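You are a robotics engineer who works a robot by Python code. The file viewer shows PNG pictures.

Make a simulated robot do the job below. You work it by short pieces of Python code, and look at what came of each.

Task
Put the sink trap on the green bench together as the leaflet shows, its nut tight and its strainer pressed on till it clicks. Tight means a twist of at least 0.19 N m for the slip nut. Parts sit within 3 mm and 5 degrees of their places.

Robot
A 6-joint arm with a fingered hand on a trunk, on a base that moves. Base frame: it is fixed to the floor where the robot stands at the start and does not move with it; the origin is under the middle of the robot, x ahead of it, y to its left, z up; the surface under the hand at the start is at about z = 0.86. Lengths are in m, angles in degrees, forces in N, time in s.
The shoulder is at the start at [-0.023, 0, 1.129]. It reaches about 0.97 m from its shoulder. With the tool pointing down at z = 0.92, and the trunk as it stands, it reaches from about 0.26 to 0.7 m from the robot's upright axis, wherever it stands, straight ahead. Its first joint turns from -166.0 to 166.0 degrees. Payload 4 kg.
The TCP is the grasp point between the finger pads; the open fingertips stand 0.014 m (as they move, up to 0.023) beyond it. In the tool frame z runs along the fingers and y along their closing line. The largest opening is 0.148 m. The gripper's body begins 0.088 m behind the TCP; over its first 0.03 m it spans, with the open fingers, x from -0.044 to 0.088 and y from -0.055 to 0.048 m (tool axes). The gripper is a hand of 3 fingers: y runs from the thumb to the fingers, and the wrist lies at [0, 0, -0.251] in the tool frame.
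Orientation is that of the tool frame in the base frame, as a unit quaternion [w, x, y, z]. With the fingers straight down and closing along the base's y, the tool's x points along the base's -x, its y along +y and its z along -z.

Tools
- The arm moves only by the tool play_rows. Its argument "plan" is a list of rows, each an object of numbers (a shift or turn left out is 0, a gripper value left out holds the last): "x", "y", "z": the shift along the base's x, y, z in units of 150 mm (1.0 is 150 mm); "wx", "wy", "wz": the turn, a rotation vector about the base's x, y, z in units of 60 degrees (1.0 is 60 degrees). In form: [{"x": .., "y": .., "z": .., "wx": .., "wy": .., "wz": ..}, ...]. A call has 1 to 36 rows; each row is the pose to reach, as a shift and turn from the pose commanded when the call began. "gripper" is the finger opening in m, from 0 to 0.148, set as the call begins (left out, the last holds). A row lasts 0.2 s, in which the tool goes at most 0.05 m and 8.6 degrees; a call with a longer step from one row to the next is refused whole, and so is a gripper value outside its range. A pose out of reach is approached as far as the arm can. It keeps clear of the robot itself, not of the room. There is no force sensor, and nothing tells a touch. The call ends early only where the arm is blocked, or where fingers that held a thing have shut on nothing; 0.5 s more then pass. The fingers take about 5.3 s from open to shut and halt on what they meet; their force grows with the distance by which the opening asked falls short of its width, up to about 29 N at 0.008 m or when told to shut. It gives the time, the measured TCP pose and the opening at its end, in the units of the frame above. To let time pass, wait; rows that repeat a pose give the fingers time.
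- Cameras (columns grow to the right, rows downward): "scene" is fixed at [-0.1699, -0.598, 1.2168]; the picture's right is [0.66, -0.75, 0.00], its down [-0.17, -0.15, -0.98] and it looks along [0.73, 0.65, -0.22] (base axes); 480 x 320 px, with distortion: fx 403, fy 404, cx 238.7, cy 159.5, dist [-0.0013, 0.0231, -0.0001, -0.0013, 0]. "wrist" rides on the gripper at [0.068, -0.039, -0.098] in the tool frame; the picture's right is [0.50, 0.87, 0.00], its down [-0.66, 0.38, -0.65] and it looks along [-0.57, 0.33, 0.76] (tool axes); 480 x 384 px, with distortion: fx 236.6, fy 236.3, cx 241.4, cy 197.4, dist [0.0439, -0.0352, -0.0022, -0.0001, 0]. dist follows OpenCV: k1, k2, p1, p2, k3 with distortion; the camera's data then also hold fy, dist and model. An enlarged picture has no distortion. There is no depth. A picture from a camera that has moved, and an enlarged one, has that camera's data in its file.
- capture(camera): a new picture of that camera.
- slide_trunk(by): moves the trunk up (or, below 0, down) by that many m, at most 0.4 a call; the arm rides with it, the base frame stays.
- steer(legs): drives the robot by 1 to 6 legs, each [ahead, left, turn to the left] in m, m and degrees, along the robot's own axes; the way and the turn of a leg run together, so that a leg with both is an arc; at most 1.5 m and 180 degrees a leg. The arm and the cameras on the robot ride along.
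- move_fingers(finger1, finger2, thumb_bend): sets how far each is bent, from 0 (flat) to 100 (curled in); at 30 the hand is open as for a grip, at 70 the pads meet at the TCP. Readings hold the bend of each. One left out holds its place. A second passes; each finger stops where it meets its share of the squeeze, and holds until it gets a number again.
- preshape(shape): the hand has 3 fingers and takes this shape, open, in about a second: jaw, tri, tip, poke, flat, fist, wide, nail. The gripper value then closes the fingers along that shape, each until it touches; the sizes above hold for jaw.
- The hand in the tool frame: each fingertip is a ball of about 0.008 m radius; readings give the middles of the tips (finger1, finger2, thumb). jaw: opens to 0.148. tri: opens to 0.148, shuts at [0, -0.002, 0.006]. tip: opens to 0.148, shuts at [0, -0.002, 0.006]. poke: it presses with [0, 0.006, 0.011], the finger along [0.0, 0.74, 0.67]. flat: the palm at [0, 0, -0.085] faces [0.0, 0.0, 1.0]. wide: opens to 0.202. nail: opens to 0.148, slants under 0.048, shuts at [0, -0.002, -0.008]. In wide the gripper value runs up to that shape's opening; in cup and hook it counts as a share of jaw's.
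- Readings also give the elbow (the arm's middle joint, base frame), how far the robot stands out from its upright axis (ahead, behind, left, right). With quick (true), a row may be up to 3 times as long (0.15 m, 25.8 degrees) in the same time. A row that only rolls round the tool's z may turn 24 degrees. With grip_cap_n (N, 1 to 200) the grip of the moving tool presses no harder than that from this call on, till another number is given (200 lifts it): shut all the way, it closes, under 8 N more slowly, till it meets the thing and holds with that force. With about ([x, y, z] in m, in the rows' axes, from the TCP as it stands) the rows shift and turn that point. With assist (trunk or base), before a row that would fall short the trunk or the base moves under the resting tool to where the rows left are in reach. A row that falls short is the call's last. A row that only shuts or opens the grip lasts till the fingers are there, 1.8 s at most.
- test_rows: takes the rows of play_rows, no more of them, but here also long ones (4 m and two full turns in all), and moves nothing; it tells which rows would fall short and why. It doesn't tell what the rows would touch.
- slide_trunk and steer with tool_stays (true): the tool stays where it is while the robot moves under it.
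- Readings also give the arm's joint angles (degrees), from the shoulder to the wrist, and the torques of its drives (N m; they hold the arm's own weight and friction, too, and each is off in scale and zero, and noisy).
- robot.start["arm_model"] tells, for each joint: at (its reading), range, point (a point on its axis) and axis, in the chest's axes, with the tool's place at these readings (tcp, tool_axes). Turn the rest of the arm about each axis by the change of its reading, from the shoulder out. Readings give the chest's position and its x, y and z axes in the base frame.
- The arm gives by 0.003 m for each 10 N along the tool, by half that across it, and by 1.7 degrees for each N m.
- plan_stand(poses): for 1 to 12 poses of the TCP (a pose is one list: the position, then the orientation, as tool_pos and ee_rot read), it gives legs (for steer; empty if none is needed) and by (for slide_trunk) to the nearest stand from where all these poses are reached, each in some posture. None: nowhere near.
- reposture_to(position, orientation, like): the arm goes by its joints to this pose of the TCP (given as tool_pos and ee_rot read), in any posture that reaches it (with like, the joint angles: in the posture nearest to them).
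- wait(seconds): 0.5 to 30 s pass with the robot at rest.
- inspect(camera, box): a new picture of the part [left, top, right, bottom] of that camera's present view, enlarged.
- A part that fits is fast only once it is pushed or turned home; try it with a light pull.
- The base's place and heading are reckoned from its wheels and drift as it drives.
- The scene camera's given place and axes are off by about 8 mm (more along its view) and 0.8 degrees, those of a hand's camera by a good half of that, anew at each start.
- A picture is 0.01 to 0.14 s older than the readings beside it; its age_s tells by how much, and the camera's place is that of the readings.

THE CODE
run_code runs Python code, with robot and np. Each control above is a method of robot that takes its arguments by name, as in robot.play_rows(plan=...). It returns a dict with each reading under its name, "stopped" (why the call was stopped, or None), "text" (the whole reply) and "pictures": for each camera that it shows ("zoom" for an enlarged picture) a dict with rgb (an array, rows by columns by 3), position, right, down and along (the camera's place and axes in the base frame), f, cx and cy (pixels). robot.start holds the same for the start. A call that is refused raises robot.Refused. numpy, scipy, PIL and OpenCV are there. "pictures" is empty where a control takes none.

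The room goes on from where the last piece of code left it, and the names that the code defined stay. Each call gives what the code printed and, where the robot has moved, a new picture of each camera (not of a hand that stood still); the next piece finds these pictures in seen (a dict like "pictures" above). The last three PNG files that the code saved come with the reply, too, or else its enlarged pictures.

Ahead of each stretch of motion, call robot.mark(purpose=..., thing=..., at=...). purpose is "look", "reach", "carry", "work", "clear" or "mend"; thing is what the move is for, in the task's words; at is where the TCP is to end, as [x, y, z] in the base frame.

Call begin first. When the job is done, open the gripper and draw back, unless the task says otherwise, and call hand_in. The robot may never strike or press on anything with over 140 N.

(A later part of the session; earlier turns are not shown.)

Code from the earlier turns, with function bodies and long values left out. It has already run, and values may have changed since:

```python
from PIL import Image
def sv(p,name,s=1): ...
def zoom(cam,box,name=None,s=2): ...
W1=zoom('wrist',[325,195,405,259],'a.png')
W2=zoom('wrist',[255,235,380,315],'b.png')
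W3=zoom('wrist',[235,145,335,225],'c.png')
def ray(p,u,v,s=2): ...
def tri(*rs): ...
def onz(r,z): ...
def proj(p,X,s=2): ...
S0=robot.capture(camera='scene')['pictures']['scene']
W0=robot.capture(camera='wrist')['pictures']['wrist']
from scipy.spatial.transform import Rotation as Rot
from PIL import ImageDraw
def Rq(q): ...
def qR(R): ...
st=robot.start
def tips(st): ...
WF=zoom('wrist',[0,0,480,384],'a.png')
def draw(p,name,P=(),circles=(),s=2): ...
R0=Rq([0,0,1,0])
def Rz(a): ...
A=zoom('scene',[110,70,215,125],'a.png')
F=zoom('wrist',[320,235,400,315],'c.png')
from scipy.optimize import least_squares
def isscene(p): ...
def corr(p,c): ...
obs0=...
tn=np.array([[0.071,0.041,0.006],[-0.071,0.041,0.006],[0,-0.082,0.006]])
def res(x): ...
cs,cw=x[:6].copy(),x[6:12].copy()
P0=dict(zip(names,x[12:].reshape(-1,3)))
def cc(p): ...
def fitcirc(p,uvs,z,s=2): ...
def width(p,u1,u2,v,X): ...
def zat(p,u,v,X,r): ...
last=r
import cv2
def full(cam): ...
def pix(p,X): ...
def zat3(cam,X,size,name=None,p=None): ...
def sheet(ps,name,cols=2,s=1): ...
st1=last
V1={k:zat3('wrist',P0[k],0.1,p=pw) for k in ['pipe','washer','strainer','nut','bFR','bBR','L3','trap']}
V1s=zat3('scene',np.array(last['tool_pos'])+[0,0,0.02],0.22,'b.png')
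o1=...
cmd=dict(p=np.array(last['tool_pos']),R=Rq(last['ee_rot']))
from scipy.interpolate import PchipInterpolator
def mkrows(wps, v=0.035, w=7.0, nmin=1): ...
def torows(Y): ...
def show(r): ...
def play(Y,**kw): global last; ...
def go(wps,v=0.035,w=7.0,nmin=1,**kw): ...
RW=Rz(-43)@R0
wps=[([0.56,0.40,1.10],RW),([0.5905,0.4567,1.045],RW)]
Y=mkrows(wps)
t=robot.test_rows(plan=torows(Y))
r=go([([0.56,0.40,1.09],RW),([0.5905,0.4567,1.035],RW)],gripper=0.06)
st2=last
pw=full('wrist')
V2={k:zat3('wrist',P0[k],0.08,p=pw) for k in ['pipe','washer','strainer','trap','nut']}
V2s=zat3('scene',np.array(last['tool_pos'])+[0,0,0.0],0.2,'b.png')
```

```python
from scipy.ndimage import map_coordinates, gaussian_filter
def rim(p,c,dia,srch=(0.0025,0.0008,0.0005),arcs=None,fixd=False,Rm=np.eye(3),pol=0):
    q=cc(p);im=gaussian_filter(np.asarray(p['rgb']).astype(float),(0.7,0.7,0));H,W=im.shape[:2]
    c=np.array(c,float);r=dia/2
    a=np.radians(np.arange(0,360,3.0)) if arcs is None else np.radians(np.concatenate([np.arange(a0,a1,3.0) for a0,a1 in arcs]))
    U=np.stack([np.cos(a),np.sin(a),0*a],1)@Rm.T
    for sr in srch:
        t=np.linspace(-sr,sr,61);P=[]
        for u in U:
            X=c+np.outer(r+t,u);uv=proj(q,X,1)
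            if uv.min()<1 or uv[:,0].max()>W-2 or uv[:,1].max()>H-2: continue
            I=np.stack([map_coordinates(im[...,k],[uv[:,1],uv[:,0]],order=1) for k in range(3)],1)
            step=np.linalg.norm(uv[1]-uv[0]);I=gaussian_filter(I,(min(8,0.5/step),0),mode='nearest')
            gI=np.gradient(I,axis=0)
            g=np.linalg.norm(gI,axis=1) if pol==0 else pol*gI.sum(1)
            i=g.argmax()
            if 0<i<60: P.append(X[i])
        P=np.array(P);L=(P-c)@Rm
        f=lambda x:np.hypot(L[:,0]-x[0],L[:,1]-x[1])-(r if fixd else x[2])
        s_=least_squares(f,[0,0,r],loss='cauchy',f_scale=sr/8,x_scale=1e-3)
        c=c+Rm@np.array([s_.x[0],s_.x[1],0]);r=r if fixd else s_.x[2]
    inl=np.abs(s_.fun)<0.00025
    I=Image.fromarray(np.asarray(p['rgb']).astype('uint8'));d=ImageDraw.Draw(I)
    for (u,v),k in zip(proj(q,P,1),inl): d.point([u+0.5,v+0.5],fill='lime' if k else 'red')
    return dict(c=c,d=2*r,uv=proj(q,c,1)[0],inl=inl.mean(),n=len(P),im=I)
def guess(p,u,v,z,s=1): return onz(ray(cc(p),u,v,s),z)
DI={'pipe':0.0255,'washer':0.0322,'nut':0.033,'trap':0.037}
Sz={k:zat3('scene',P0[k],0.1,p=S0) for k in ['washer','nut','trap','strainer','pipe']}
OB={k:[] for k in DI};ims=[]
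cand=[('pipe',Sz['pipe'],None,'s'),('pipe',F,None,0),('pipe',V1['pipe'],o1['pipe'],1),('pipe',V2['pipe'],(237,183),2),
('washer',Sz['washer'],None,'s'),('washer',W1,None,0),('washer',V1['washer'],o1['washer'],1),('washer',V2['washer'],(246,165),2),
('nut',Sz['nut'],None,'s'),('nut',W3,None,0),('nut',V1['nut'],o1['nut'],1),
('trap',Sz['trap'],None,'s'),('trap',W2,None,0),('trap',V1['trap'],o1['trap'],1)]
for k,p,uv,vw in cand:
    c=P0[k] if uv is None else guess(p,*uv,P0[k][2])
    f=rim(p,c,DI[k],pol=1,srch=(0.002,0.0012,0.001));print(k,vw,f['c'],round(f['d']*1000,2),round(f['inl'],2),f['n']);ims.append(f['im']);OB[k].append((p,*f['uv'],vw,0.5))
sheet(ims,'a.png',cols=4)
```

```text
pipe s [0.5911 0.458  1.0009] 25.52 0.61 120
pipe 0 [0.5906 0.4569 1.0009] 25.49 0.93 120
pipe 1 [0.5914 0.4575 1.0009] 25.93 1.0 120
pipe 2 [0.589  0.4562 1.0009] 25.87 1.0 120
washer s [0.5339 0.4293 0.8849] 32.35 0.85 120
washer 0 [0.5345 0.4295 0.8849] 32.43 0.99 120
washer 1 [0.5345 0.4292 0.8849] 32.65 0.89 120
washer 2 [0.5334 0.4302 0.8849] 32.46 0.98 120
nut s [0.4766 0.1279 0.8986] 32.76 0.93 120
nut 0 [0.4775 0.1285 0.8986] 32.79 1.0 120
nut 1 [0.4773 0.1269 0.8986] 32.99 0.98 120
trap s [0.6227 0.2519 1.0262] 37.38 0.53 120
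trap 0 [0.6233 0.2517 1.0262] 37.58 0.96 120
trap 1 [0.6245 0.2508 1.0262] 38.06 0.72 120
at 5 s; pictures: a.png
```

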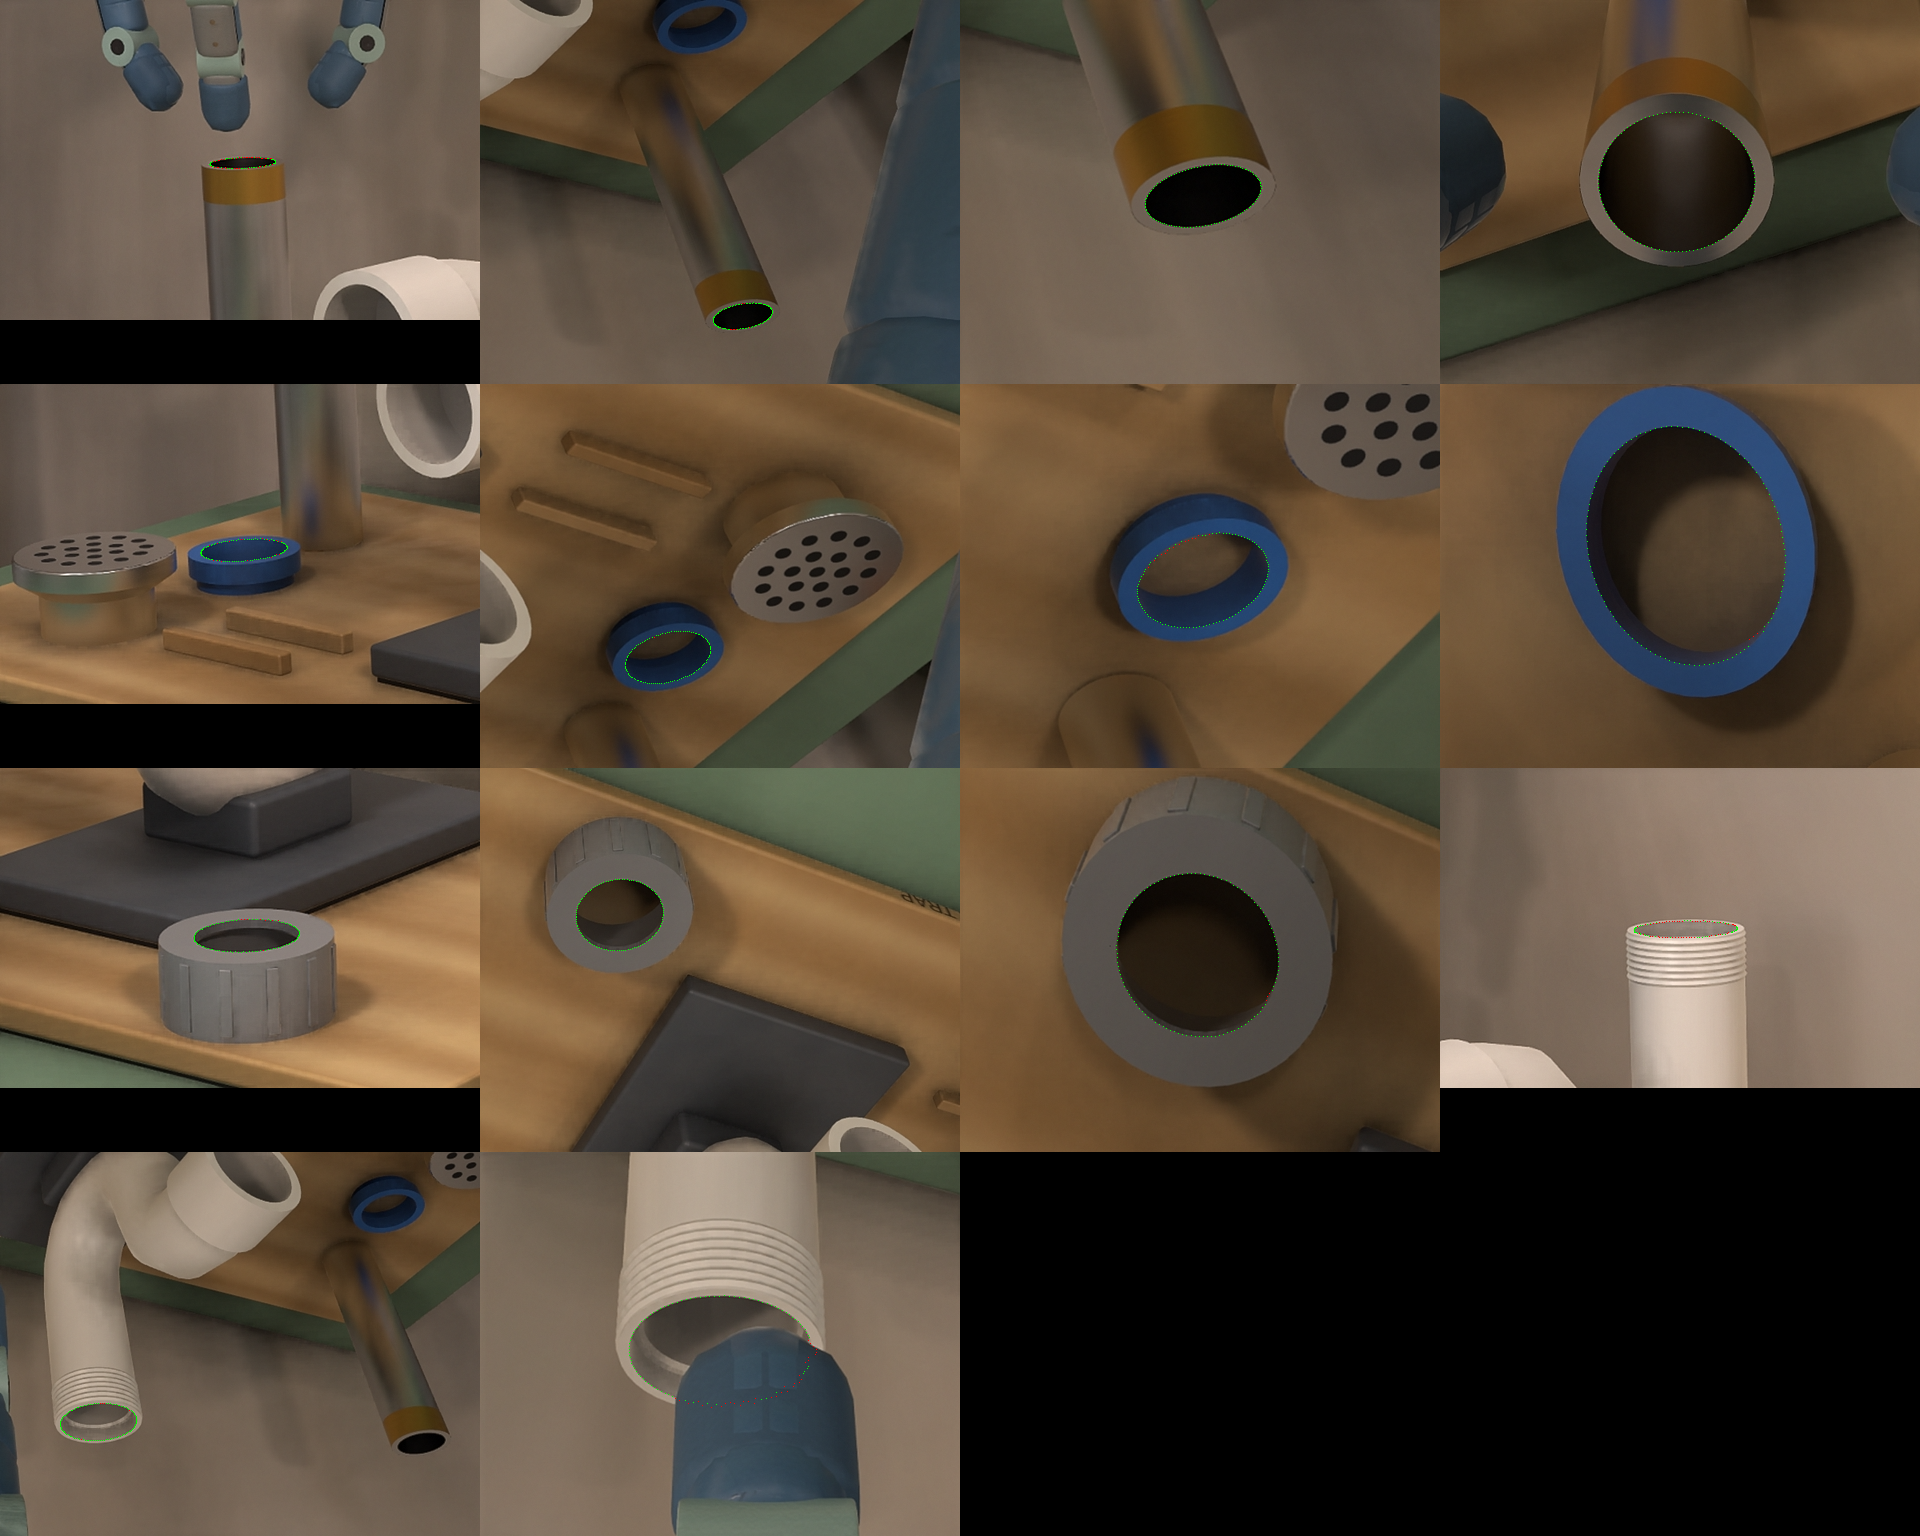

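```python
from scipy import ndimage as ndi
def blob(p,u,v,s=2,rad=30):
    im=np.asarray(p['rgb']).astype(float)[...,1];u=(u+.5)/s-.5;v=(v+.5)/s-.5
    big=cv2.resize(im,None,fx=4,fy=4,interpolation=cv2.INTER_CUBIC);U=int((u+.5)*4);V=int((v+.5)*4)
    r=rad*4;x0=max(U-r,0);y0=max(V-r,0);sub=big[y0:V+r,x0:U+r]
    lo=np.median(big[V-6:V+7,U-6:U+7]);hi=np.percentile(sub,85)
    lab,_=ndi.label(sub<(lo+hi)/2);l=np.bincount(lab[V-y0-6:V-y0+7,U-x0-6:U-x0+7].ravel())[1:].argmax()+1
    m=ndi.binary_fill_holes(lab==l);yy,xx=np.nonzero(m)
    o=((xx.mean()+x0+.5)/4-.5,(yy.mean()+y0+.5)/4-.5)
    if np.hypot(o[0]-u,o[1]-v)>4: print('blob far',o,u,v);return (u,v)
    return o
WF2=zoom('wrist',[0,0,480,384],'a.png')
def h(u,v): return ((u+.5)/2-.5,(v+.5)/2-.5)
def und(pw,q,u,v):
    K=np.array([[pw['f'],0,pw['cx']],[0,pw['fy'],pw['cy']],[0,0,1]]);x,y=cv2.undistortPoints(np.array([[h(u,v)]],float),K,np.array(pw['dist']))[0,0]
    return (q['cx']+q['f']*x+.5)*2-.5,(q['cy']+q['f']*y+.5)*2-.5
# hub obs: (pic,u,v,view,finger az,side,joint,cfg)
HB=[]
for p,vw,L in [(A,0,[(216,182),(166,342),(717,186),(768,349)]),(WF,0,[(892,339),(846,216),(110,339),(143,215)]),(V1s,1,[(183,207),(138,353),(640,209),(686,360)])]:
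    for (u,v),(az,sd_,j) in zip(L,[(30,-1,0),(30,-1,1),(270,1,0),(270,1,1)]): HB.append((p,*blob(p,u,v),vw,az,sd_,j,0))
for (u,v),(az,sd_,j) in zip([(842,343),(701,268),(143,342),(315,291)],[(30,-1,0),(30,-1,1),(270,1,0),(270,1,1)]): HB.append((WF2,*blob(WF2,*und(pw,WF2,u,v)),2,az,sd_,j,1))
for (u,v),(az,sd_,j) in zip([(210,113),(253,272),(758,107),(729,265)],[(30,-1,0),(30,-1,1),(150,1,0),(150,1,1)]): HB.append((V2s,*blob(V2s,u,v),2,az,sd_,j,1))
HB+=[(A,*h(675,171),0,150,1,0,0),(A,*h(692,309),0,150,1,1,0),(V1s,*h(640,327),1,150,1,1,0),(V2s,*h(478,151),2,270,-1,0,1),(V2s,*h(492,289),2,270,-1,1,1)]
for k in ['strainer','bFR','bBR','L1','L2','L3','L4']:
    OB[k]=[(p,*h(u,v),'s' if isscene(p) else 0,1.0 if k[0]=='b' else 0.6) for p,u,v in obs0[k]]
    if k in o1: OB[k].append((V1[k],*o1[k],1,2.0 if k[0]=='b' else 1))
OB['L4'].append((V1['L3'],180,843-768,1,1.5))
VW={0:st,1:st1,2:st2}
def vcam(p,c,S,dv):
    q=corr(p,c);dR=Rot.from_rotvec(dv[3:]).as_matrix();t=np.array(S['tool_pos'])
    q['position']=t+dv[:3]+dR@(q['position']-t)
    for k in ('right','down','along'): q[k]=dR@q[k]
    return q
RCT=R0.T@np.stack([corr(W0,np.zeros(6))[k] for k in ('right','down','along')],1)
def toolR(p): return np.stack([corr(p,np.zeros(6))[k] for k in ('right','down','along')],1)@RCT.T
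VR={0:toolR(W0),1:toolR(V1['pipe']),2:toolR(V2['pipe'])}
def BA():
    global cs,cw,P1,DV,HP
    nn=list(OB);vs=list(VW);nc=max(o[-1] for o in HB)+1
    def unp(x):
        i=12;dv=dict(zip(vs,x[i:i+6*len(vs)].reshape(-1,6)));i+=6*len(vs)
        tau=x[i:i+2];i+=2;hp=x[i:i+4*nc].reshape(nc,2,2);i+=4*nc
        return x[:6],x[6:12],dv,tau,hp,dict(zip(nn,x[i:].reshape(-1,3)))
    def res(x):
        a,b,dv,tau,hp,X=unp(x);r=[];ch={}
        def cam(p,vw):
            if id(p) not in ch: ch[id(p)]=corr(p,a) if isscene(p) else vcam(p,b,VW[vw],dv[vw])
            return ch[id(p)]
        for k in nn:
            for p,u,v,vw,sg in OB[k]: r+=list((proj(cam(p,vw),X[k],1)[0]-[u,v])/sg)
        for p,u,v,vw,az,sd_,j,cf in HB:
            c_,s_=np.cos(np.radians(az)),np.sin(np.radians(az));rho,z=hp[cf,j]
            Xt=np.array([rho*c_-sd_*tau[j]*s_,rho*s_+sd_*tau[j]*c_,z])
            Xw=np.array(VW[vw]['tool_pos'])+dv[vw][:3]+Rot.from_rotvec(dv[vw][3:]).as_matrix()@VR[vw]@Xt
            r+=list((proj(cam(p,vw),Xw,1)[0]-[u,v])/(0.5 if isscene(p) else 0.8))
        r+=list(a/np.array([.008,.008,.012,.014,.014,.014]))+list(b/np.array([.004,.004,.006,.008,.008,.008]))
        for vw in vs: r+=list(dv[vw]/(np.array([.003,.003,.0004,.001,.001,.006]) if vw==0 else np.array([.0003]*3+[.001]*3)))
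        r+=[(X['bFR'][2]-X['bBR'][2])/0.0005,(X['L1'][2]-X['L2'][2])/0.0002]
        r+=[((X['pipe'][2]-0.1286)-X['bFR'][2]-0.0003)/0.0006,((X['washer'][2]-0.0128)-X['bFR'][2]-0.0003)/0.0005,((X['nut'][2]-0.0253)-X['bFR'][2]-0.0003)/0.0006]
        return np.array(r)
    x0=np.r_[cs,cw,np.zeros(6*len(vs)),[.009,.008],([.066,-.047,.078,-.015]+[.06,-.045,.05,-.012]*(nc-1)),np.array([P0[k] for k in nn]).ravel()]
    s_=least_squares(res,x0,x_scale=0.001,loss='soft_l1',f_scale=2,max_nfev=25)
    cs,cw,DV,tau,HP,P1=unp(s_.x);sd=np.sqrt(np.diag(np.linalg.inv(s_.jac.T@s_.jac)));sds=unp(sd)
    print('cost',s_.cost,len(s_.fun),len(x0));print('cs',cs,sds[0]);print('cw',cw,sds[1]);print(DV,tau,HP.ravel())
    for k in nn: print(k,P1[k],sds[5][k])
    return s_
s_=BA();print(np.round(s_.fun,1))
```

```text
cost 165.81828822722636 151 73
cs [ 0.0115  0.0028 -0.0087  0.0066  0.0142  0.0025] [0.0011 0.0043 0.0026 0.001  0.001  0.0012]
cw [-0.0039  0.0019  0.0024  0.001   0.001   0.0003] [0.0002 0.0028 0.0033 0.0011 0.0011 0.0011]
{0: array([-0.0014, -0.0028, -0.0002,  0.0009, -0.002 ,  0.0013]), 1: array([-0.0001,  0.0001, -0.0002, -0.0011,  0.0026,  0.0001]), 2: array([ 0.0001, -0.0001,  0.0003, -0.002 ,  0.001 ,  0.0005])} [0.0089 0.0083] [ 0.0662 -0.0451  0.0781 -0.0134  0.0606 -0.0407  0.0518 -0.0079]
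pipe [0.5893 0.4559 0.9993] [0.0003 0.0003 0.0043]
washer [0.5337 0.4294 0.8822] [0.0004 0.0004 0.0043]
nut [0.4769 0.1269 0.8957] [0.0004 0.0004 0.0043]
trap [0.6227 0.2504 1.0245] [0.0005 0.0004 0.0043]
strainer [0.4606 0.4164 0.8996] [0.0005 0.0006 0.0044]
bFR [0.459  0.0325 0.8694] [0.0006 0.0006 0.0044]
bBR [0.7133 0.0697 0.8694] [0.001  0.0007 0.0044]
L1 [ 0.5474 -0.0561  0.8691] [0.0007 0.0008 0.0044]
L2 [ 0.5425 -0.1553  0.8691] [0.0007 0.001  0.0044]
L3 [ 0.5806 -0.1072  0.933 ] [0.0007 0.0008 0.0044]
L4 [ 0.5623 -0.107   0.8997] [0.0007 0.0009 0.0044]
[ -0.3   0.3  -0.3   0.2   0.5  -0.9   0.    0.7  -0.8   0.7   0.3   0.1  -0.6   0.9  -0.2  -0.1   0.3   0.2   0.7  -0.7  -0.2   0.3   2.2  -0.9
  -0.2   0.6   1.   -0.8  -1.3  -0.1   0.4   0.3  -2.2  -0.   -0.8  -1.4  -0.2   0.6  -0.4  -0.4  -0.2  -0.1  -0.5   0.1   0.2  -0.1  -0.4  -0.
  -0.2   0.1   0.1   0.2   0.1   0.    1.3  -0.1   0.    1.9   0.7  -4.1  -0.7  -0.6  -0.9  -0.9   1.    1.2   1.5   0.6  -0.5  -0.2   1.   -0.7
  -1.4   0.1   0.1  -0.2   2.4  -1.1  -2.2  -0.3   0.6  -0.2   2.    1.   -0.2  -0.3   0.2   0.6  -2.5   1.   -0.1   0.5  -2.1   1.8   6.8   1.4
 -15.7 -12.6  -1.3  -0.6   1.7  -1.2   3.2  -1.   -0.1  -1.5  -0.6  -0.9   0.3  -1.5  -0.8   1.2   0.4   1.6  -1.9  22.9   1.4   0.3  -0.7   0.5
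   1.    0.2  -1.    0.5   0.4   0.1   0.1   0.   -0.5  -0.9  -0.5   0.9  -2.    0.2  -0.4   0.4  -0.6  -1.1   2.6   0.1   0.5  -0.3   1.1  -2.
   1.    0.5   0.1  -0.1   1.6  -0.6   1.2]
at 5 s; pictures: a.png
```

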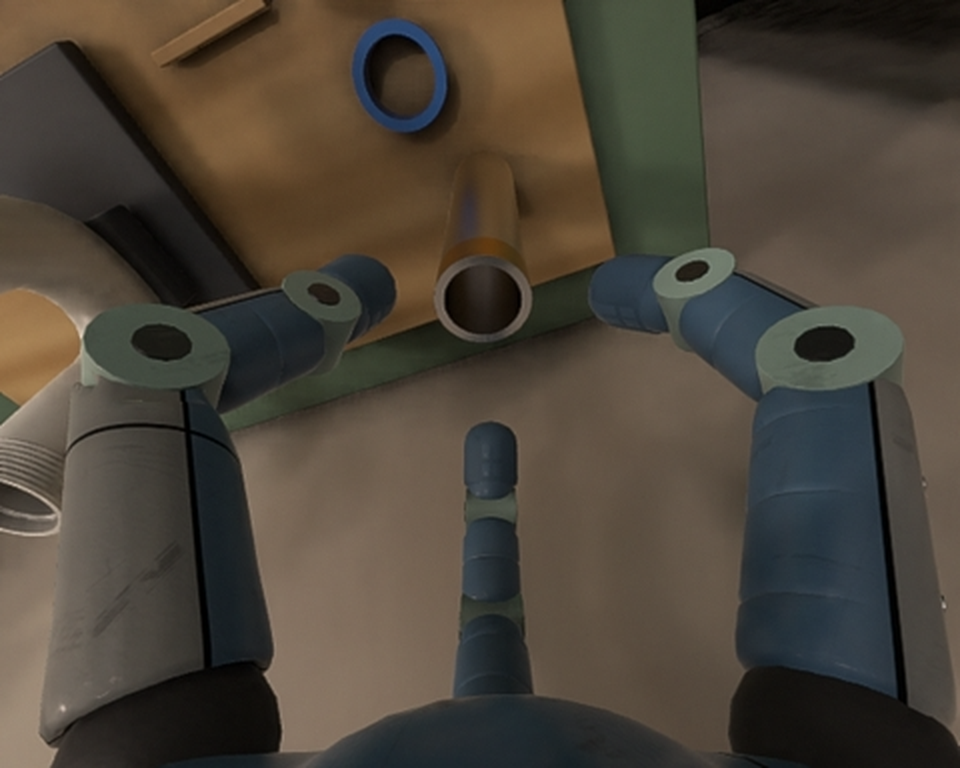

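```python
HB=[o[:-1]+(2,) if (o[4]==270 and o[-1]==1) else o for o in HB]
HB=[o[:-1]+(3,) if (o[4]==270 and o[-1]==0) else o for o in HB]
TIPB=[(A,*h(149,483),0,tn[0]),(A,*h(666,434),0,tn[1]),(A,*h(814,497),0,tn[2]),(V1s,*h(122,485),1,tn[0]),(V1s,*h(617,446),1,tn[1]),(V1s,*h(730,495),1,tn[2])]
def BA():
    global cs,cw,P1,DV,HP
    nn=list(OB);vs=list(VW);nc=max(o[-1] for o in HB)+1
    def unp(x):
        i=12;dv=dict(zip(vs,x[i:i+6*len(vs)].reshape(-1,6)));i+=6*len(vs)
        tau=x[i:i+2];i+=2;hp=x[i:i+4*nc].reshape(nc,2,2);i+=4*nc
        return x[:6],x[6:12],dv,tau,hp,dict(zip(nn,x[i:].reshape(-1,3)))
    def res(x):
        a,b,dv,tau,hp,X=unp(x);r=[];ch={}
        def cam(p,vw):
            if id(p) not in ch: ch[id(p)]=corr(p,a) if isscene(p) else vcam(p,b,VW[vw],dv[vw])
            return ch[id(p)]
        def w(vw,Xt): return np.array(VW[vw]['tool_pos'])+dv[vw][:3]+Rot.from_rotvec(dv[vw][3:]).as_matrix()@VR[vw]@Xt
        for k in nn:
            for p,u,v,vw,sg in OB[k]: r+=list((proj(cam(p,vw),X[k],1)[0]-[u,v])/sg)
        for p,u,v,vw,az,sd_,j,cf in HB:
            c_,s_=np.cos(np.radians(az)),np.sin(np.radians(az));rho,z=hp[cf,j]
            Xt=np.array([rho*c_-sd_*tau[j]*s_,rho*s_+sd_*tau[j]*c_,z])
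            r+=list((proj(cam(p,vw),w(vw,Xt),1)[0]-[u,v])/(0.5 if isscene(p) else 0.8))
        for p,u,v,vw,t in TIPB: r.append((proj(cam(p,vw),w(vw,t+[0,0,0.0083]),1)[0][1]-v)/1.0)
        r+=list(a/np.array([.008,.008,.012,.014,.014,.014]))+list(b/np.array([.004,.004,.006,.008,.008,.008]))
        for vw in vs: r+=list(dv[vw]/(np.array([.003,.003,.0004,.001,.001,.006]) if vw==0 else np.array([.0004]*3+[.0015]*3)))
        r+=[(X['bFR'][2]-X['bBR'][2])/0.0005,(X['L1'][2]-X['L2'][2])/0.0002]
        r+=[((X['pipe'][2]-0.1286)-X['bFR'][2]-0.0003)/0.0006,((X['washer'][2]-0.0128)-X['bFR'][2]-0.0003)/0.0005,((X['nut'][2]-0.0253)-X['bFR'][2]-0.0003)/0.0006]
        return np.array(r)
    x0=np.r_[cs,cw,np.zeros(6*len(vs)),[.009,.008],([.066,-.047,.078,-.015]+[.06,-.045,.05,-.012]*2+[.066,-.047,.078,-.015]+[.06,-.045,.05,-.012]*(nc-4)),np.array([P0[k] for k in nn]).ravel()]
    s_=least_squares(res,x0,x_scale=0.001,loss='soft_l1',f_scale=2,max_nfev=25)
    cs,cw,DV,tau,HP,P1=unp(s_.x);sd=np.sqrt(np.diag(np.linalg.inv(s_.jac.T@s_.jac)));sds=unp(sd)
    print('cost',s_.cost,len(s_.fun),len(x0));print('cs',cs,sds[0]);print('cw',cw,sds[1]);print(DV,tau,HP.ravel())
    for k in nn: print(k,P1[k],sds[5][k])
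    return s_
s_=BA();print(np.round(s_.fun,1))
for k,p in (('pipe',V2['pipe']),('washer',V2['washer'])):
    for d_,pol in ((DI[k],1),({'pipe':0.032,'washer':0.0423}[k],0)):
        f=rim(p,P1[k],d_,pol=pol,srch=(0.0015,0.0008,0.0005));print(k,f['c'],f['d'],f['inl'])
```

```text
cost 44.48333618593918 157 81
cs [ 0.0115 -0.0002 -0.0093  0.0057  0.0143  0.0017] [0.0014 0.001  0.0026 0.001  0.0011 0.0013]
cw [-0.0039  0.0032  0.0009  0.0009  0.0006 -0.001 ] [0.0003 0.0003 0.0004 0.0011 0.0013 0.0013]
{0: array([-0.0014, -0.0028, -0.    ,  0.0007, -0.0011,  0.0006]), 1: array([-0.    ,  0.0002, -0.0001, -0.0014,  0.0037, -0.0006]), 2: array([ 0.0001, -0.0001,  0.0002, -0.0011,  0.0006,  0.0012])} [0.0088 0.0082] [ 0.0664 -0.047   0.0779 -0.0152  0.0603 -0.0423  0.0523 -0.0092  0.0619 -0.043   0.0457 -0.0134  0.0659 -0.0471  0.0784 -0.0155]
pipe [0.5894 0.4557 1.0008] [0.0004 0.0005 0.0005]
washer [0.5337 0.4291 0.8838] [0.0005 0.0005 0.0006]
nut [0.477  0.1266 0.8976] [0.0005 0.0005 0.0006]
trap [0.6227 0.2502 1.0263] [0.0006 0.0005 0.0005]
strainer [0.4607 0.4163 0.9011] [0.0005 0.0007 0.0007]
bFR [0.4591 0.0322 0.8712] [0.0006 0.0007 0.0007]
bBR [0.7134 0.0694 0.8712] [0.0011 0.0008 0.0008]
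L1 [ 0.5473 -0.0565  0.8713] [0.0007 0.0009 0.0008]
L2 [ 0.5426 -0.1557  0.8713] [0.0008 0.0011 0.0008]
L3 [ 0.5806 -0.1074  0.9351] [0.0008 0.001  0.0007]
L4 [ 0.5624 -0.1073  0.9019] [0.0008 0.001  0.0008]
[-0.1  0.1 -0.4  0.1  0.5 -0.8  0.1  0.5 -0.8  0.5  0.4  0.  -0.6  1.  -0.2 -0.1  0.3  0.2  0.8 -0.7 -0.2  0.3  2.4 -0.9 -0.2  0.5  1.  -0.8 -1.3
 -0.1  0.4  0.2 -2.2  0.  -0.6 -1.  -0.2  0.5 -0.3 -0.3 -0.2  0.  -0.5  0.1  0.2 -0.  -0.5 -0.2 -0.3  0.1  0.2  0.3  0.1  0.   1.4 -0.1  0.1  2.
  0.6 -4.1 -0.6 -0.6 -0.9 -0.9  1.   1.2  0.4  0.4  0.2  0.1  0.1 -0.4 -0.1 -0.3  1.4 -0.4  1.8 -0.4 -0.2  0.1 -0.6 -0.6  1.2  0.7  0.6 -0.2 -0.4
  0.7 -1.2  0.4 -2.1  0.3 -1.1  0.8  0.2 -0.2 -0.3  0.9 -0.5 -0.4 -0.  -0.1  1.5 -0.2  1.   0.  -0.3 -0.7 -0.3 -0.7 -1.3  2.  -1.2 -0.1  0.   0.3
 -0.2 -0.5  0.4 -0.7  0.1  0.9  1.4 -0.  -0.8  0.4  1.   0.1 -1.   0.8  0.1  0.1  0.1 -0.1 -0.5 -0.9 -0.   0.7 -1.1  0.1 -0.1  0.5 -0.4 -0.9  2.5
 -0.4  0.2 -0.4  0.4 -0.7  0.4  0.8 -0.  -0.2  1.2 -1.   1.4]
pipe [0.5892 0.4559 1.0008] 0.025908045641605596 1.0
pipe [0.5892 0.4559 1.0008] 0.0320968083066447 1.0
washer [0.5337 0.4295 0.8838] 0.032636175346492546 0.9916666666666667
washer [0.5337 0.4296 0.8838] 0.04243347082122738 1.0
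at 5 s; pictures: none, as the robot has not moved
```

```python
def sync(): cmd['p']=np.array(last['tool_pos'])
sync()
robot.mark(purpose='reach',thing='tailpiece',at=[0.5893,0.4558,0.985])
r=go([([0.5893,0.4558,1.015],RW),([0.5893,0.4558,0.985],RW)],v=0.018,gripper=0.046)
def hold(n=1,**kw): return play(np.zeros((n,6)),**kw)
pw=full('wrist');p=zat3('wrist',P1['pipe'],0.07,p=pw);V3=p;st3=last
f=rim(p,P1['pipe'],0.026,pol=1,srch=(0.0015,0.0008,0.0005));print(f['c'],f['d'],f['inl']);f3=f
if np.linalg.norm(f['c'][:2]-np.array(last['tool_pos'][:2]))<0.0012:
    r=hold(1,gripper=0.0,grip_cap_n=18)
    p=zat3('wrist',P1['pipe'],0.09,'a.png');f=rim(p,P1['pipe'],0.026,pol=1,srch=(0.0015,0.0008,0.0005));print(f['c'],f['d'],f['inl'])
    zat3('scene',P1['pipe']-[0,0,0.05],0.27,'b.png')
```

```text
t 6.5 pos [0.5887, 0.4565, 0.9838] err mm [-0.6  0.7 -1.2] roterr [-0.06  0.15 -0.07] grip 0.0464 stopped None
  tips [[0.0266, 0.0149, 0.0062], [-0.0273, 0.0147, 0.006], [-0.0002, -0.0309, 0.0063]] bend [58.0, 58.0, 57.0] 
  q [-31.8, 42.3, 0.0, 66.8, -4.3, 64.8, -13.6] tau [-0.92, -24.27, -0.8, -6.12, -0.07, 0.01, -0.08]
[0.5904 0.4546 1.0008] 0.02627749880612524 1.0
at 6 s; pictures: scene, wrist, 068_zoom.png
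```

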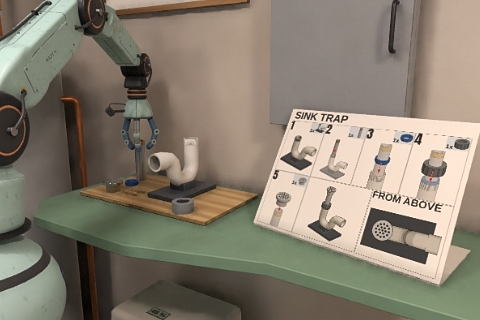

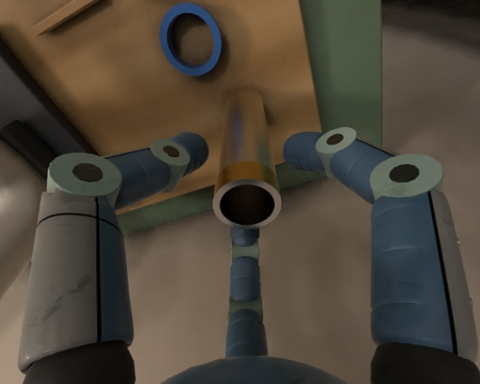

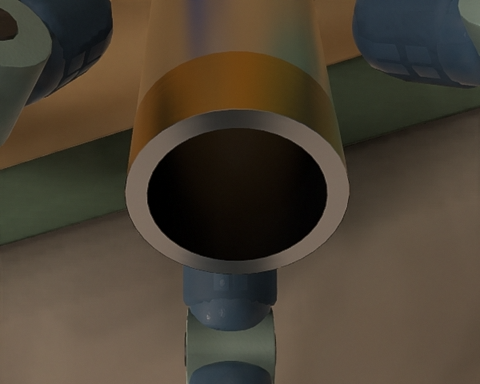

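```python
V3w=zat3('wrist',P1['washer'],0.07,p=pw);fw=rim(V3w,P1['washer'],0.0325,pol=1,srch=(0.003,0.0012,0.0006));print(fw['c'],fw['d'],fw['inl'])
V3s=zat3('scene',np.array(last['tool_pos'])+[0,0,0.01],0.17,'b.png')
WF3=zoom('wrist',[0,0,480,384],'a.png')
print(V3['position'],np.array(last['tool_pos'])+toolR(V3)@R0.T@(W0['position']-np.array(st['tool_pos'])))
```

```text
[0.5339 0.4279 0.8838] 0.03283255286259637 0.975
[0.513  0.4737 1.0821] [0.5128 0.4755 1.0806]
at 6 s; pictures: b.png, a.png
```

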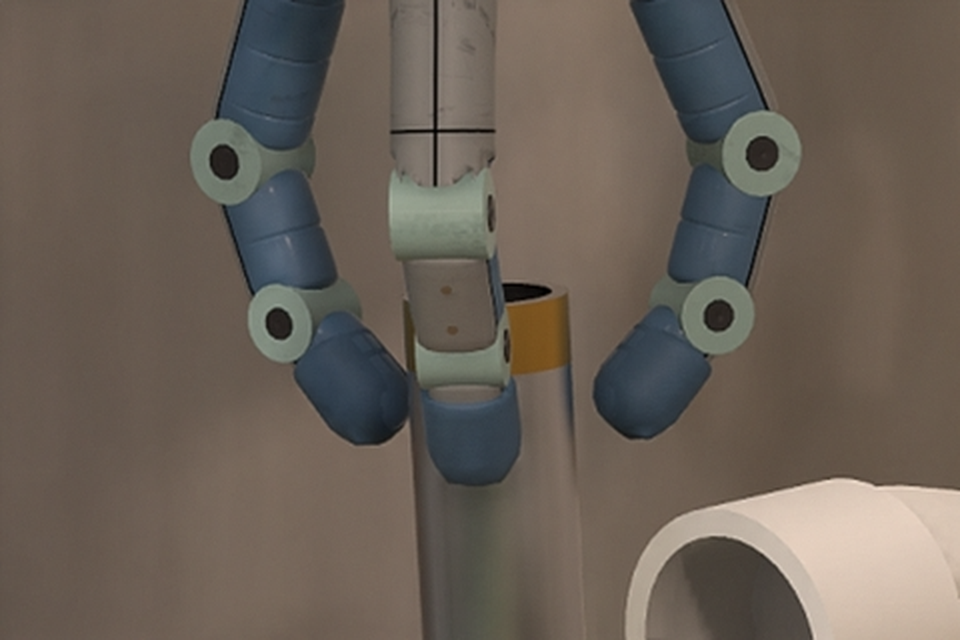

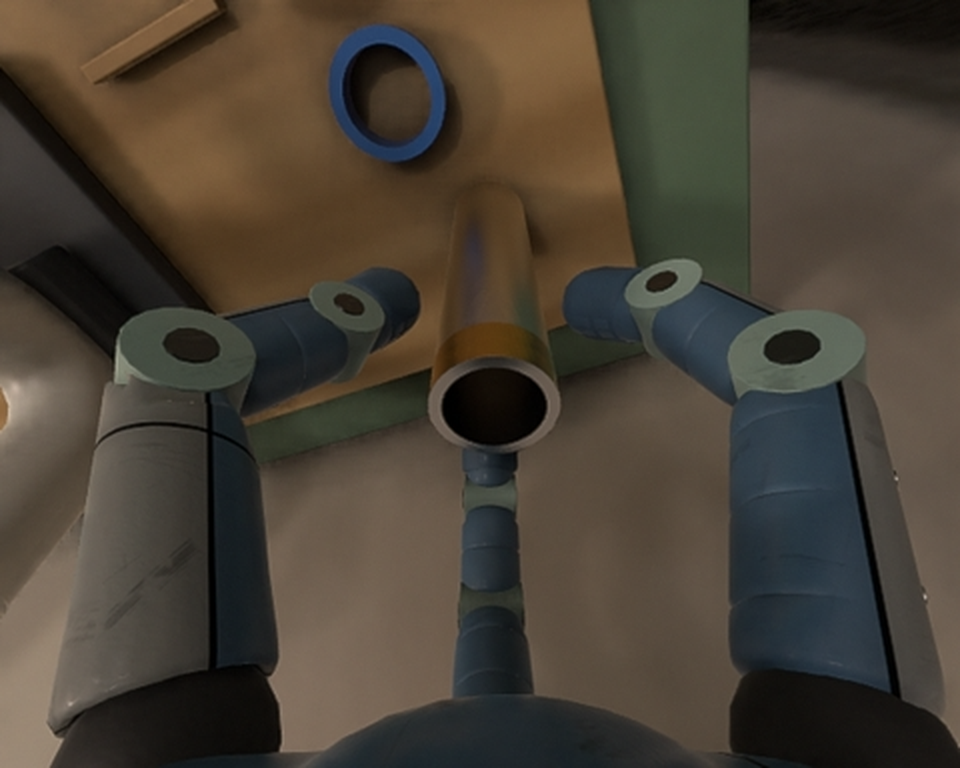

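```python
for S,p in ((st,W0),(st,st['pictures']['wrist']),(st1,V1['pipe']),(st2,V2['pipe']),(st3,V3),(st3,WF3)):
    print(toolR(p).T@(p['position']-np.array(S['tool_pos'])),p['position'])
r=robot.capture(camera='wrist');print(r['text'],r.keys());print(last['pictures'].keys())
t=robot.test_rows(plan=[{'x':0}]);print(t['text'],t.keys())
```

```text
[ 0.0685 -0.0377 -0.0968] [ 0.2775 -0.0289  1.2468]
[ 0.0685 -0.0377 -0.0968] [ 0.2775 -0.0289  1.2468]
[ 0.0696 -0.0396 -0.0988] [0.3446 0.0987 1.2483]
[ 0.0695 -0.0381 -0.0968] [0.5141 0.4776 1.1326]
[ 0.0671 -0.0389 -0.0983] [0.513  0.4737 1.0821]
[ 0.0671 -0.0389 -0.0983] [0.513  0.4737 1.0821]
taken dict_keys(['stopped', 'text', 'taken', 'pictures'])
dict_keys([])
every row is in reach
fingertips at the last pose, as now bent (base frame): [[0.579, 0.485, 0.978], [0.619, 0.448, 0.978], [0.567, 0.432, 0.978]] dict_keys(['stopped', 'text', 'every row is in reach', 'fingertips at the last pose, as now bent (base frame)', 'pictures'])
at 6 s; pictures: scene, wrist
```

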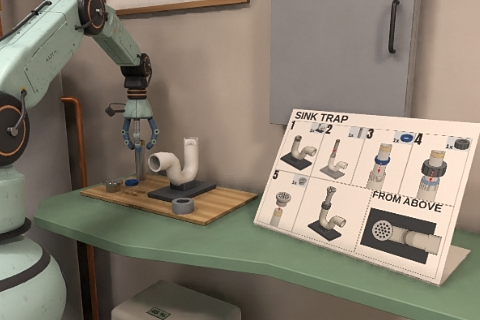

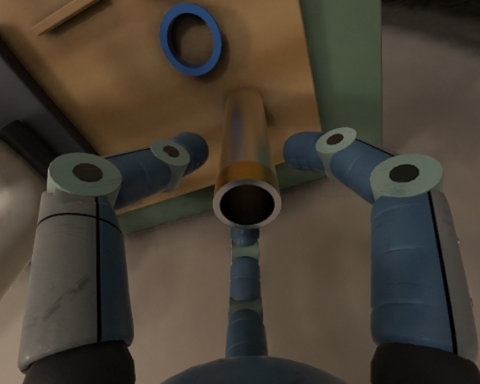

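```python
OFF=np.array([0.0682,-0.0390,-0.0978])
a30=np.radians(30);alg=np.array([-0.5658,0.3255,0.7576]);
def ortho(M): U,_,Vt=np.linalg.svd(M);return U@Vt
RCT=ortho(sum(Rq(S['ee_rot']).T@ortho(np.stack([p['right'],p['down'],p['along']],1)) for S,p in ((st,W0),(st1,V1['pipe']),(st2,V2['pipe']),(st3,V3))))
print(RCT.T)
def toolR(p): return ortho(np.stack([p['right'],p['down'],p['along']],1))@RCT.T
def meanpose(S,p):
    R=ortho(toolR(p)+Rq(S['ee_rot']));return (np.array(S['tool_pos'])+p['position']-R@OFF)/2,R
VP={0:meanpose(st,W0),1:meanpose(st1,V1['pipe']),2:meanpose(st2,V2['pipe']),3:meanpose(st3,V3)}
for S,p in ((st,W0),(st1,V1['pipe']),(st2,V2['pipe']),(st3,V3)): print(Rot.from_matrix(toolR(p)@Rq(S['ee_rot']).T).as_rotvec(degrees=True))
def wcam(p,c,t,R):
    q=dict(p);q['position']=t+R@(OFF+RCT@c[:3]);q['right'],q['down'],q['along']=(R@RCT@Rot.from_rotvec(c[3:]).as_matrix()).T;return q
OB['pipe'].append((V3,*f3['uv'],3,0.5));OB['washer'].append((V3w,*fw['uv'],3,0.5))
for (u,v),(az,sd_,j,cf) in zip([(792,347),(661,281),(191,344),(349,304)],[(30,-1,0,4),(30,-1,1,4),(270,1,0,5),(270,1,1,5)]): HB.append((WF3,*blob(WF3,u,v),3,az,sd_,j,cf))
for (u,v),(az,sd_,j) in zip([(223,161),(279,322),(762,153),(718,315)],[(30,-1,0),(30,-1,1),(150,1,0),(150,1,1)]): HB.append((V3s,*blob(V3s,u,v),3,az,sd_,j,4))
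HB+=[(V3s,*h(491,213),3,270,-1,0,5),(V3s,*h(507,346),3,270,-1,1,5)]
OB['L3']=OB['L3'][:2]
def BA(verbose=True):
    global cs,cw,P1,DV,HP,VE,tau
    nn=list(OB);vs=list(VP);nc=max(o[-1] for o in HB)+1
    def unp(x):
        i=12;dv=dict(zip(vs,x[i:i+6*len(vs)].reshape(-1,6)));i+=6*len(vs)
        tau=x[i:i+2];i+=2;hp=x[i:i+4*nc].reshape(nc,2,2);i+=4*nc
        return x[:6],x[6:12],dv,tau,hp,dict(zip(nn,x[i:].reshape(-1,3)))
    def poses(dv): return {v:(VP[v][0]+dv[v][:3],Rot.from_rotvec(dv[v][3:]).as_matrix()@VP[v][1]) for v in vs}
    def res(x):
        a,b,dv,tau,hp,X=unp(x);r=[];ch={};ve=poses(dv)
        def cam(p,vw):
            if id(p) not in ch: ch[id(p)]=corr(p,a) if isscene(p) else wcam(p,b,*ve[vw])
            return ch[id(p)]
        def w(vw,Xt): return ve[vw][0]+ve[vw][1]@Xt
        for k in nn:
            for p,u,v,vw,sg in OB[k]: r+=list((proj(cam(p,vw),X[k],1)[0]-[u,v])/sg)
        for p,u,v,vw,az,sd_,j,cf in HB:
            c_,s_=np.cos(np.radians(az)),np.sin(np.radians(az));rho,z=hp[cf,j]
            Xt=np.array([rho*c_-sd_*tau[j]*s_,rho*s_+sd_*tau[j]*c_,z])
            r+=list((proj(cam(p,vw),w(vw,Xt),1)[0]-[u,v])/(0.5 if isscene(p) else 0.6))
        for p,u,v,vw,t in TIPB: r.append((proj(cam(p,vw),w(vw,t+[0,0,0.0083]),1)[0][1]-v)/1.0)
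        r+=list(a/np.array([.008,.008,.012,.014,.014,.014]))+list(b/np.array([.004,.004,.006,.008,.008,.008]))
        for vw in vs: r+=list(dv[vw]/(np.array([.003,.003,.0005,.0015,.0015,.006]) if vw==0 else np.array([.0005]*3+[.0015]*3)))
        r+=[(X['bFR'][2]-X['bBR'][2])/0.0005,(X['L1'][2]-X['L2'][2])/0.0002]
        r+=[((X['pipe'][2]-0.1286)-X['bFR'][2]-0.0003)/0.0006,((X['washer'][2]-0.0128)-X['bFR'][2]-0.0003)/0.0005,((X['nut'][2]-0.0253)-X['bFR'][2]-0.0003)/0.0006]
        return np.array(r)
    x0=np.r_[cs,cw,np.zeros(6*len(vs)),[.009,.008],([.066,-.047,.078,-.015]+[.06,-.045,.05,-.012]*2+[.066,-.047,.078,-.015]+[.06,-.045,.05,-.012]*(nc-4)),np.array([P0[k] for k in nn]).ravel()]
    s_=least_squares(res,x0,x_scale=0.001,loss='soft_l1',f_scale=2,max_nfev=25)
    cs,cw,DV,tau,HP,P1=unp(s_.x);VE=poses(DV);sd=np.sqrt(np.diag(np.linalg.inv(s_.jac.T@s_.jac)));sds=unp(sd)
    print('cost',s_.cost,len(s_.fun),len(x0));print('cs',cs,sds[0]);print('cw',cw,sds[1])
    for v in vs: print(v,VE[v][0],'axis',VE[v][1][:,2],DV[v])
    for k in nn[:5]: print(k,P1[k],sds[5][k])
    return s_
s_=BA();print(np.round(s_.fun,1))
```

```text
[[ 0.5004  0.8658 -0.0001]
 [-0.655   0.3785 -0.654 ]
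 [-0.5662  0.3274  0.7565]]
[-0.103   0.0568 -0.0564]
[ 0.007  -0.0144 -0.0356]
[ 0.0182 -0.035  -0.0066]
[ 0.0232 -0.0614  0.0986]
cost 15.317188218213879 185 95
cs [ 0.0097 -0.0004 -0.0073  0.0057  0.0148  0.0029] [0.0014 0.0011 0.0024 0.001  0.0011 0.0011]
cw [-0.0027  0.0026  0.0015  0.0018 -0.0005  0.0006] [0.0002 0.0002 0.0004 0.001  0.0012 0.0011]
0 [0.3452 0.0084 1.1498] axis [-0.0004 -0.001  -1.    ] [-0.0007 -0.0009  0.0004 -0.0001 -0.0001  0.0008]
1 [0.4133 0.1387 1.1499] axis [ 0.0003  0.0001 -1.    ] [-0.0002  0.0006 -0.0002  0.     -0.0002  0.0006]
2 [0.5905 0.4584 1.0352] axis [-0.0031 -0.0018 -1.    ] [-0.0001 -0.0003 -0.     -0.0008  0.0008  0.0004]
3 [0.5893 0.4558 0.9839] axis [-0.0018 -0.0003 -1.    ] [ 0.0003 -0.0002 -0.0001  0.0006 -0.0003  0.0003]
pipe [0.589  0.4561 1.0013] [0.0004 0.0004 0.0004]
washer [0.5336 0.4298 0.8845] [0.0004 0.0004 0.0005]
nut [0.477  0.1285 0.8978] [0.0005 0.0006 0.0006]
trap [0.6221 0.2514 1.0264] [0.0005 0.0005 0.0004]
strainer [0.4607 0.4171 0.9018] [0.0005 0.0006 0.0006]
[ 0.   0.4  0.1 -0.  -0.  -0.1  0.3 -0.1 -0.2  0.2  0.5  0.3 -0.3  0.1  0.3  0.4 -0.3 -0.1  0.2 -0.1  0.4  0.2  0.3 -0.3  0.1  0.1  0.9 -0.4  0.3
 -0.   0.3 -0.3 -0.5 -0.1  0.  -0.1 -0.5  0.2 -0.8 -1.4 -0.1  1.1 -0.5 -0.7 -0.3 -0.2 -0.3  0.6  0.  -0.3 -0.6 -0.  -0.3  0.1  0.1  0.3  0.1  0.
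  0.2 -0.2  0.1 -0.1 -0.4  0.2 -0.  -0.3 -0.3  0.7  0.1  0.3  0.3  0.3 -0.1 -0.1 -0.4 -0.   0.2 -0.1  0.7 -0.   0.2 -0.3 -0.1 -0.3  0.2  0.   0.3
  0.   0.3 -0.2 -0.1  0.   0.1  0.1  0.1  0.   0.2 -0.3 -0.2  0.5 -0.1 -0.2 -0.2 -0.1 -0.1  0.3 -0.2  0.2  0.  -0.3 -0.1 -0.  -0.5  0.  -0.5 -0.3
  0.3  0.2 -0.7  0.3 -1.2  1.3  0.1 -0.2  0.2 -0.1 -0.3 -0.4 -0.5 -0.1  0.8  0.1  1.   0.3 -0.5 -0.1 -0.5 -0.   0.1 -0.   0.1 -0.2 -0.6  0.4  1.2
 -0.  -0.6  0.4  1.1  0.2 -0.7  0.6  0.3  0.2 -0.1  0.1 -0.2 -0.3  0.7 -0.  -0.1  0.1 -0.5  1.2 -0.4  0.  -0.1  0.4 -0.1 -0.5 -0.  -0.6  0.5  0.2
  0.6 -0.4 -0.2  0.4 -0.2  0.2  0.2 -0.2  1.4 -0.3  1.2]
at 6 s; pictures: none, as the robot has not moved
```

```python
def cc(p): return corr(p,cs) if isscene(p) else wcam(p,cw,*p['pose'])
def zoom(cam,box,name=None,s=2):
    p=robot.inspect(camera=cam,box=box)['pictures']['zoom']
    if cam=='wrist': p['pose']=meanpose(last,p)
    if name: sv(p,name,s)
    return p
def full(cam):
    p=robot.capture(camera=cam)['pictures'][cam]
    if cam=='wrist': p['pose']=meanpose(last,p)
    return p
V3['pose']=VE[3];V2['pipe']['pose']=VE[2];V3w['pose']=VE[3]
for p,k,d_ in ((V3,'pipe',.026),(V3,'pipe',.032),(V2['pipe'],'pipe',.026),(V2['pipe'],'pipe',.032),(V3w,'washer',.0326),(V3w,'washer',.0423)):
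    f=rim(p,P1[k],d_,srch=(0.0008,0.0005));print(k,f['c'],f['d'])
cmd['p']=VE[3][0].copy()
r=hold(1,gripper=0.0,grip_cap_n=18)
p=zat3('wrist',P1['pipe'],0.09,'a.png');p['pose']=VE[3];f=rim(p,P1['pipe'],0.026,pol=1,srch=(0.0015,0.0008,0.0005));print(f['c'],f['d'],f['inl'])
zat3('scene',P1['pipe']-[0,0,0.05],0.27,'b.png',p=S0);
```

```text
pipe [0.5889 0.4561 1.0013] 0.02573041023354612
pipe [0.5889 0.4561 1.0013] 0.03186590882317134
pipe [0.589  0.4561 1.0013] 0.025734234081733535
pipe [0.589  0.4561 1.0013] 0.0318903633722259
washer [0.5336 0.4298 0.8845] 0.0325433576435007
washer [0.5336 0.4298 0.8845] 0.042260275638133886
t 8.0 pos [0.5886, 0.4564, 0.9836] err mm [-0.7  0.6 -0.3] roterr [-0.06  0.15 -0.07] grip 0.0288 stopped None
  tips [[0.0185, 0.0109, 0.005], [-0.0174, 0.011, 0.0044], [0.0002, -0.0196, 0.0052]] bend [63.0, 64.0, 62.0] 
  q [-31.8, 42.3, 0.0, 66.9, -4.3, 64.8, -13.6] tau [-0.82, -24.48, -0.95, -6.43, -0.1, 0.05, -0.06]
[0.5896 0.4565 1.0013] 0.025999083521495634 1.0
at 8 s; pictures: scene, wrist, a.png, b.png
```

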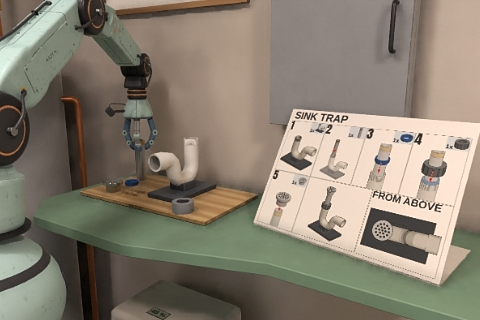

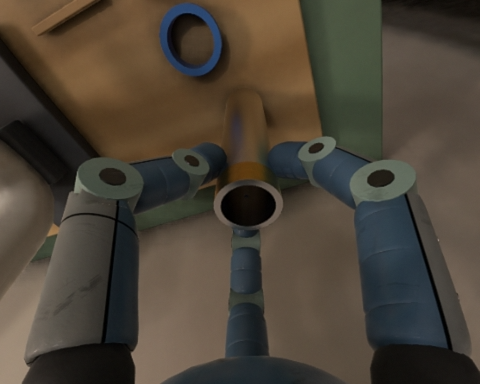

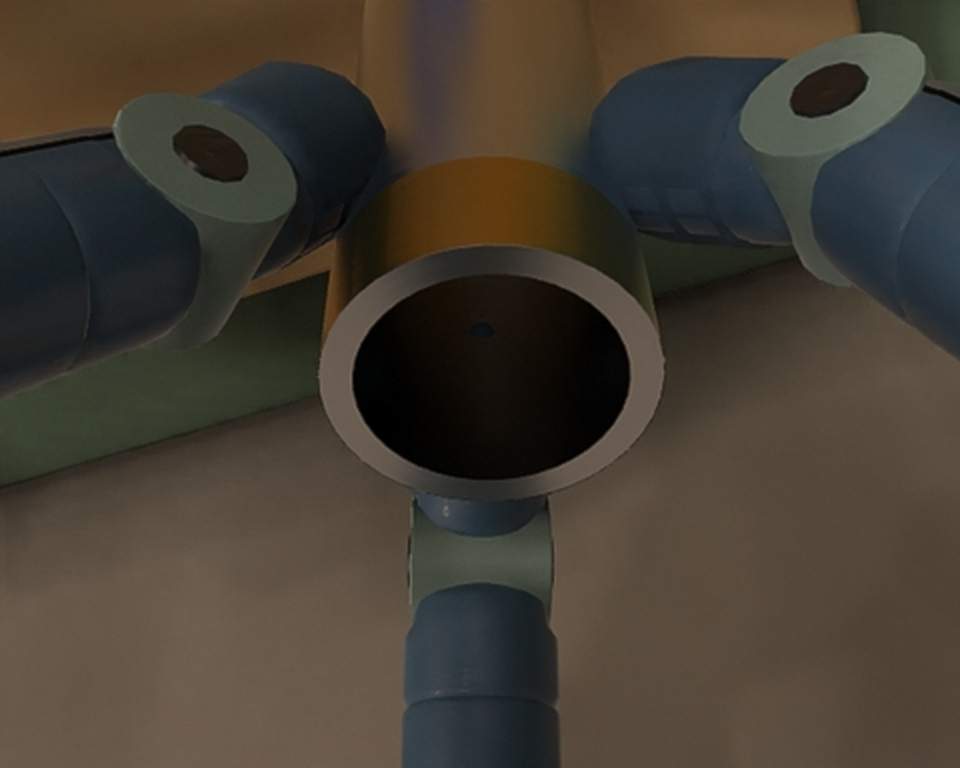

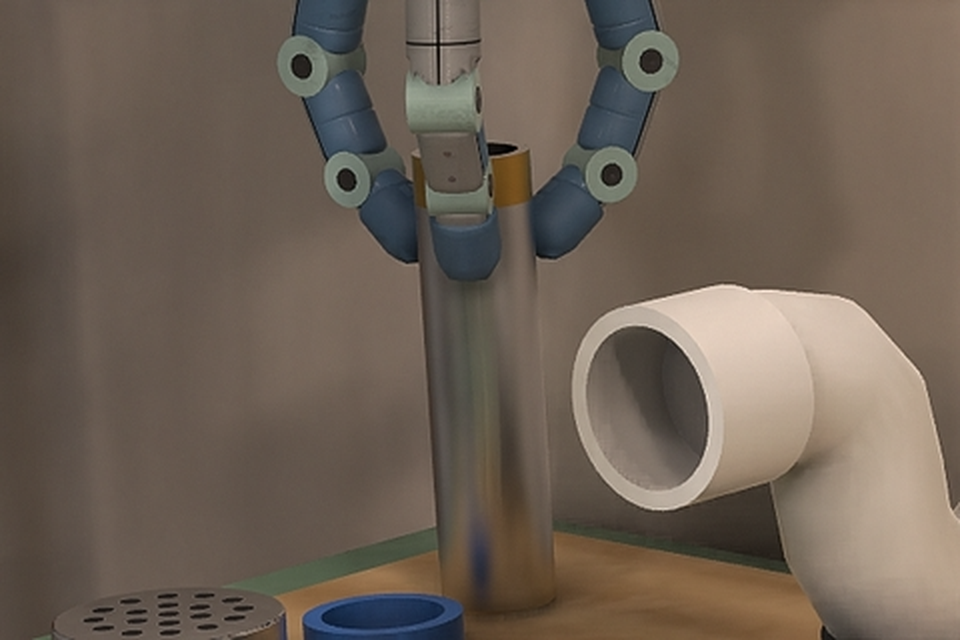

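```python
TR=P1['trap'].copy()
robot.mark(purpose='carry',thing='tailpiece',at=[TR[0],TR[1],1.10])
r=go([([0.5893,0.4558,1.02],RW),([0.595,0.42,1.12],RW),([0.612,0.31,1.165],RW),([TR[0],TR[1],1.150],RW)],v=0.03)
pw=full('wrist');st4=last
V4=zat3('wrist',TR+[0,0,0.01],0.09,'a.png',p=pw);V4t=zat3('wrist',np.array(last['tool_pos'])+[0,0,0.017],0.07,p=pw)
V4s=zat3('scene',TR+[0,0,0.07],0.3,'b.png',p=S0);V4s2=zat3('scene',TR+[0,0,0.02],0.12,'c.png',p=S0)
```

```text
t 11.4 pos [0.6228, 0.2511, 1.1509] err mm [ 0.7 -0.3  0.9] roterr [-0.06  0.15 -0.07] grip 0.0289 stopped None
  tips [[0.0185, 0.0109, 0.005], [-0.0183, 0.0096, 0.0051], [0.0002, -0.0196, 0.0052]] bend [63.0, 64.0, 62.0] 
  q [-12.6, 27.2, 0.0, 64.4, -1.6, 81.2, -34.3] tau [0.06, -20.7, -0.89, -7.07, -0.15, 0.16, -0.1]
at 11 s; pictures: scene, wrist, a.png, b.png, c.png
```

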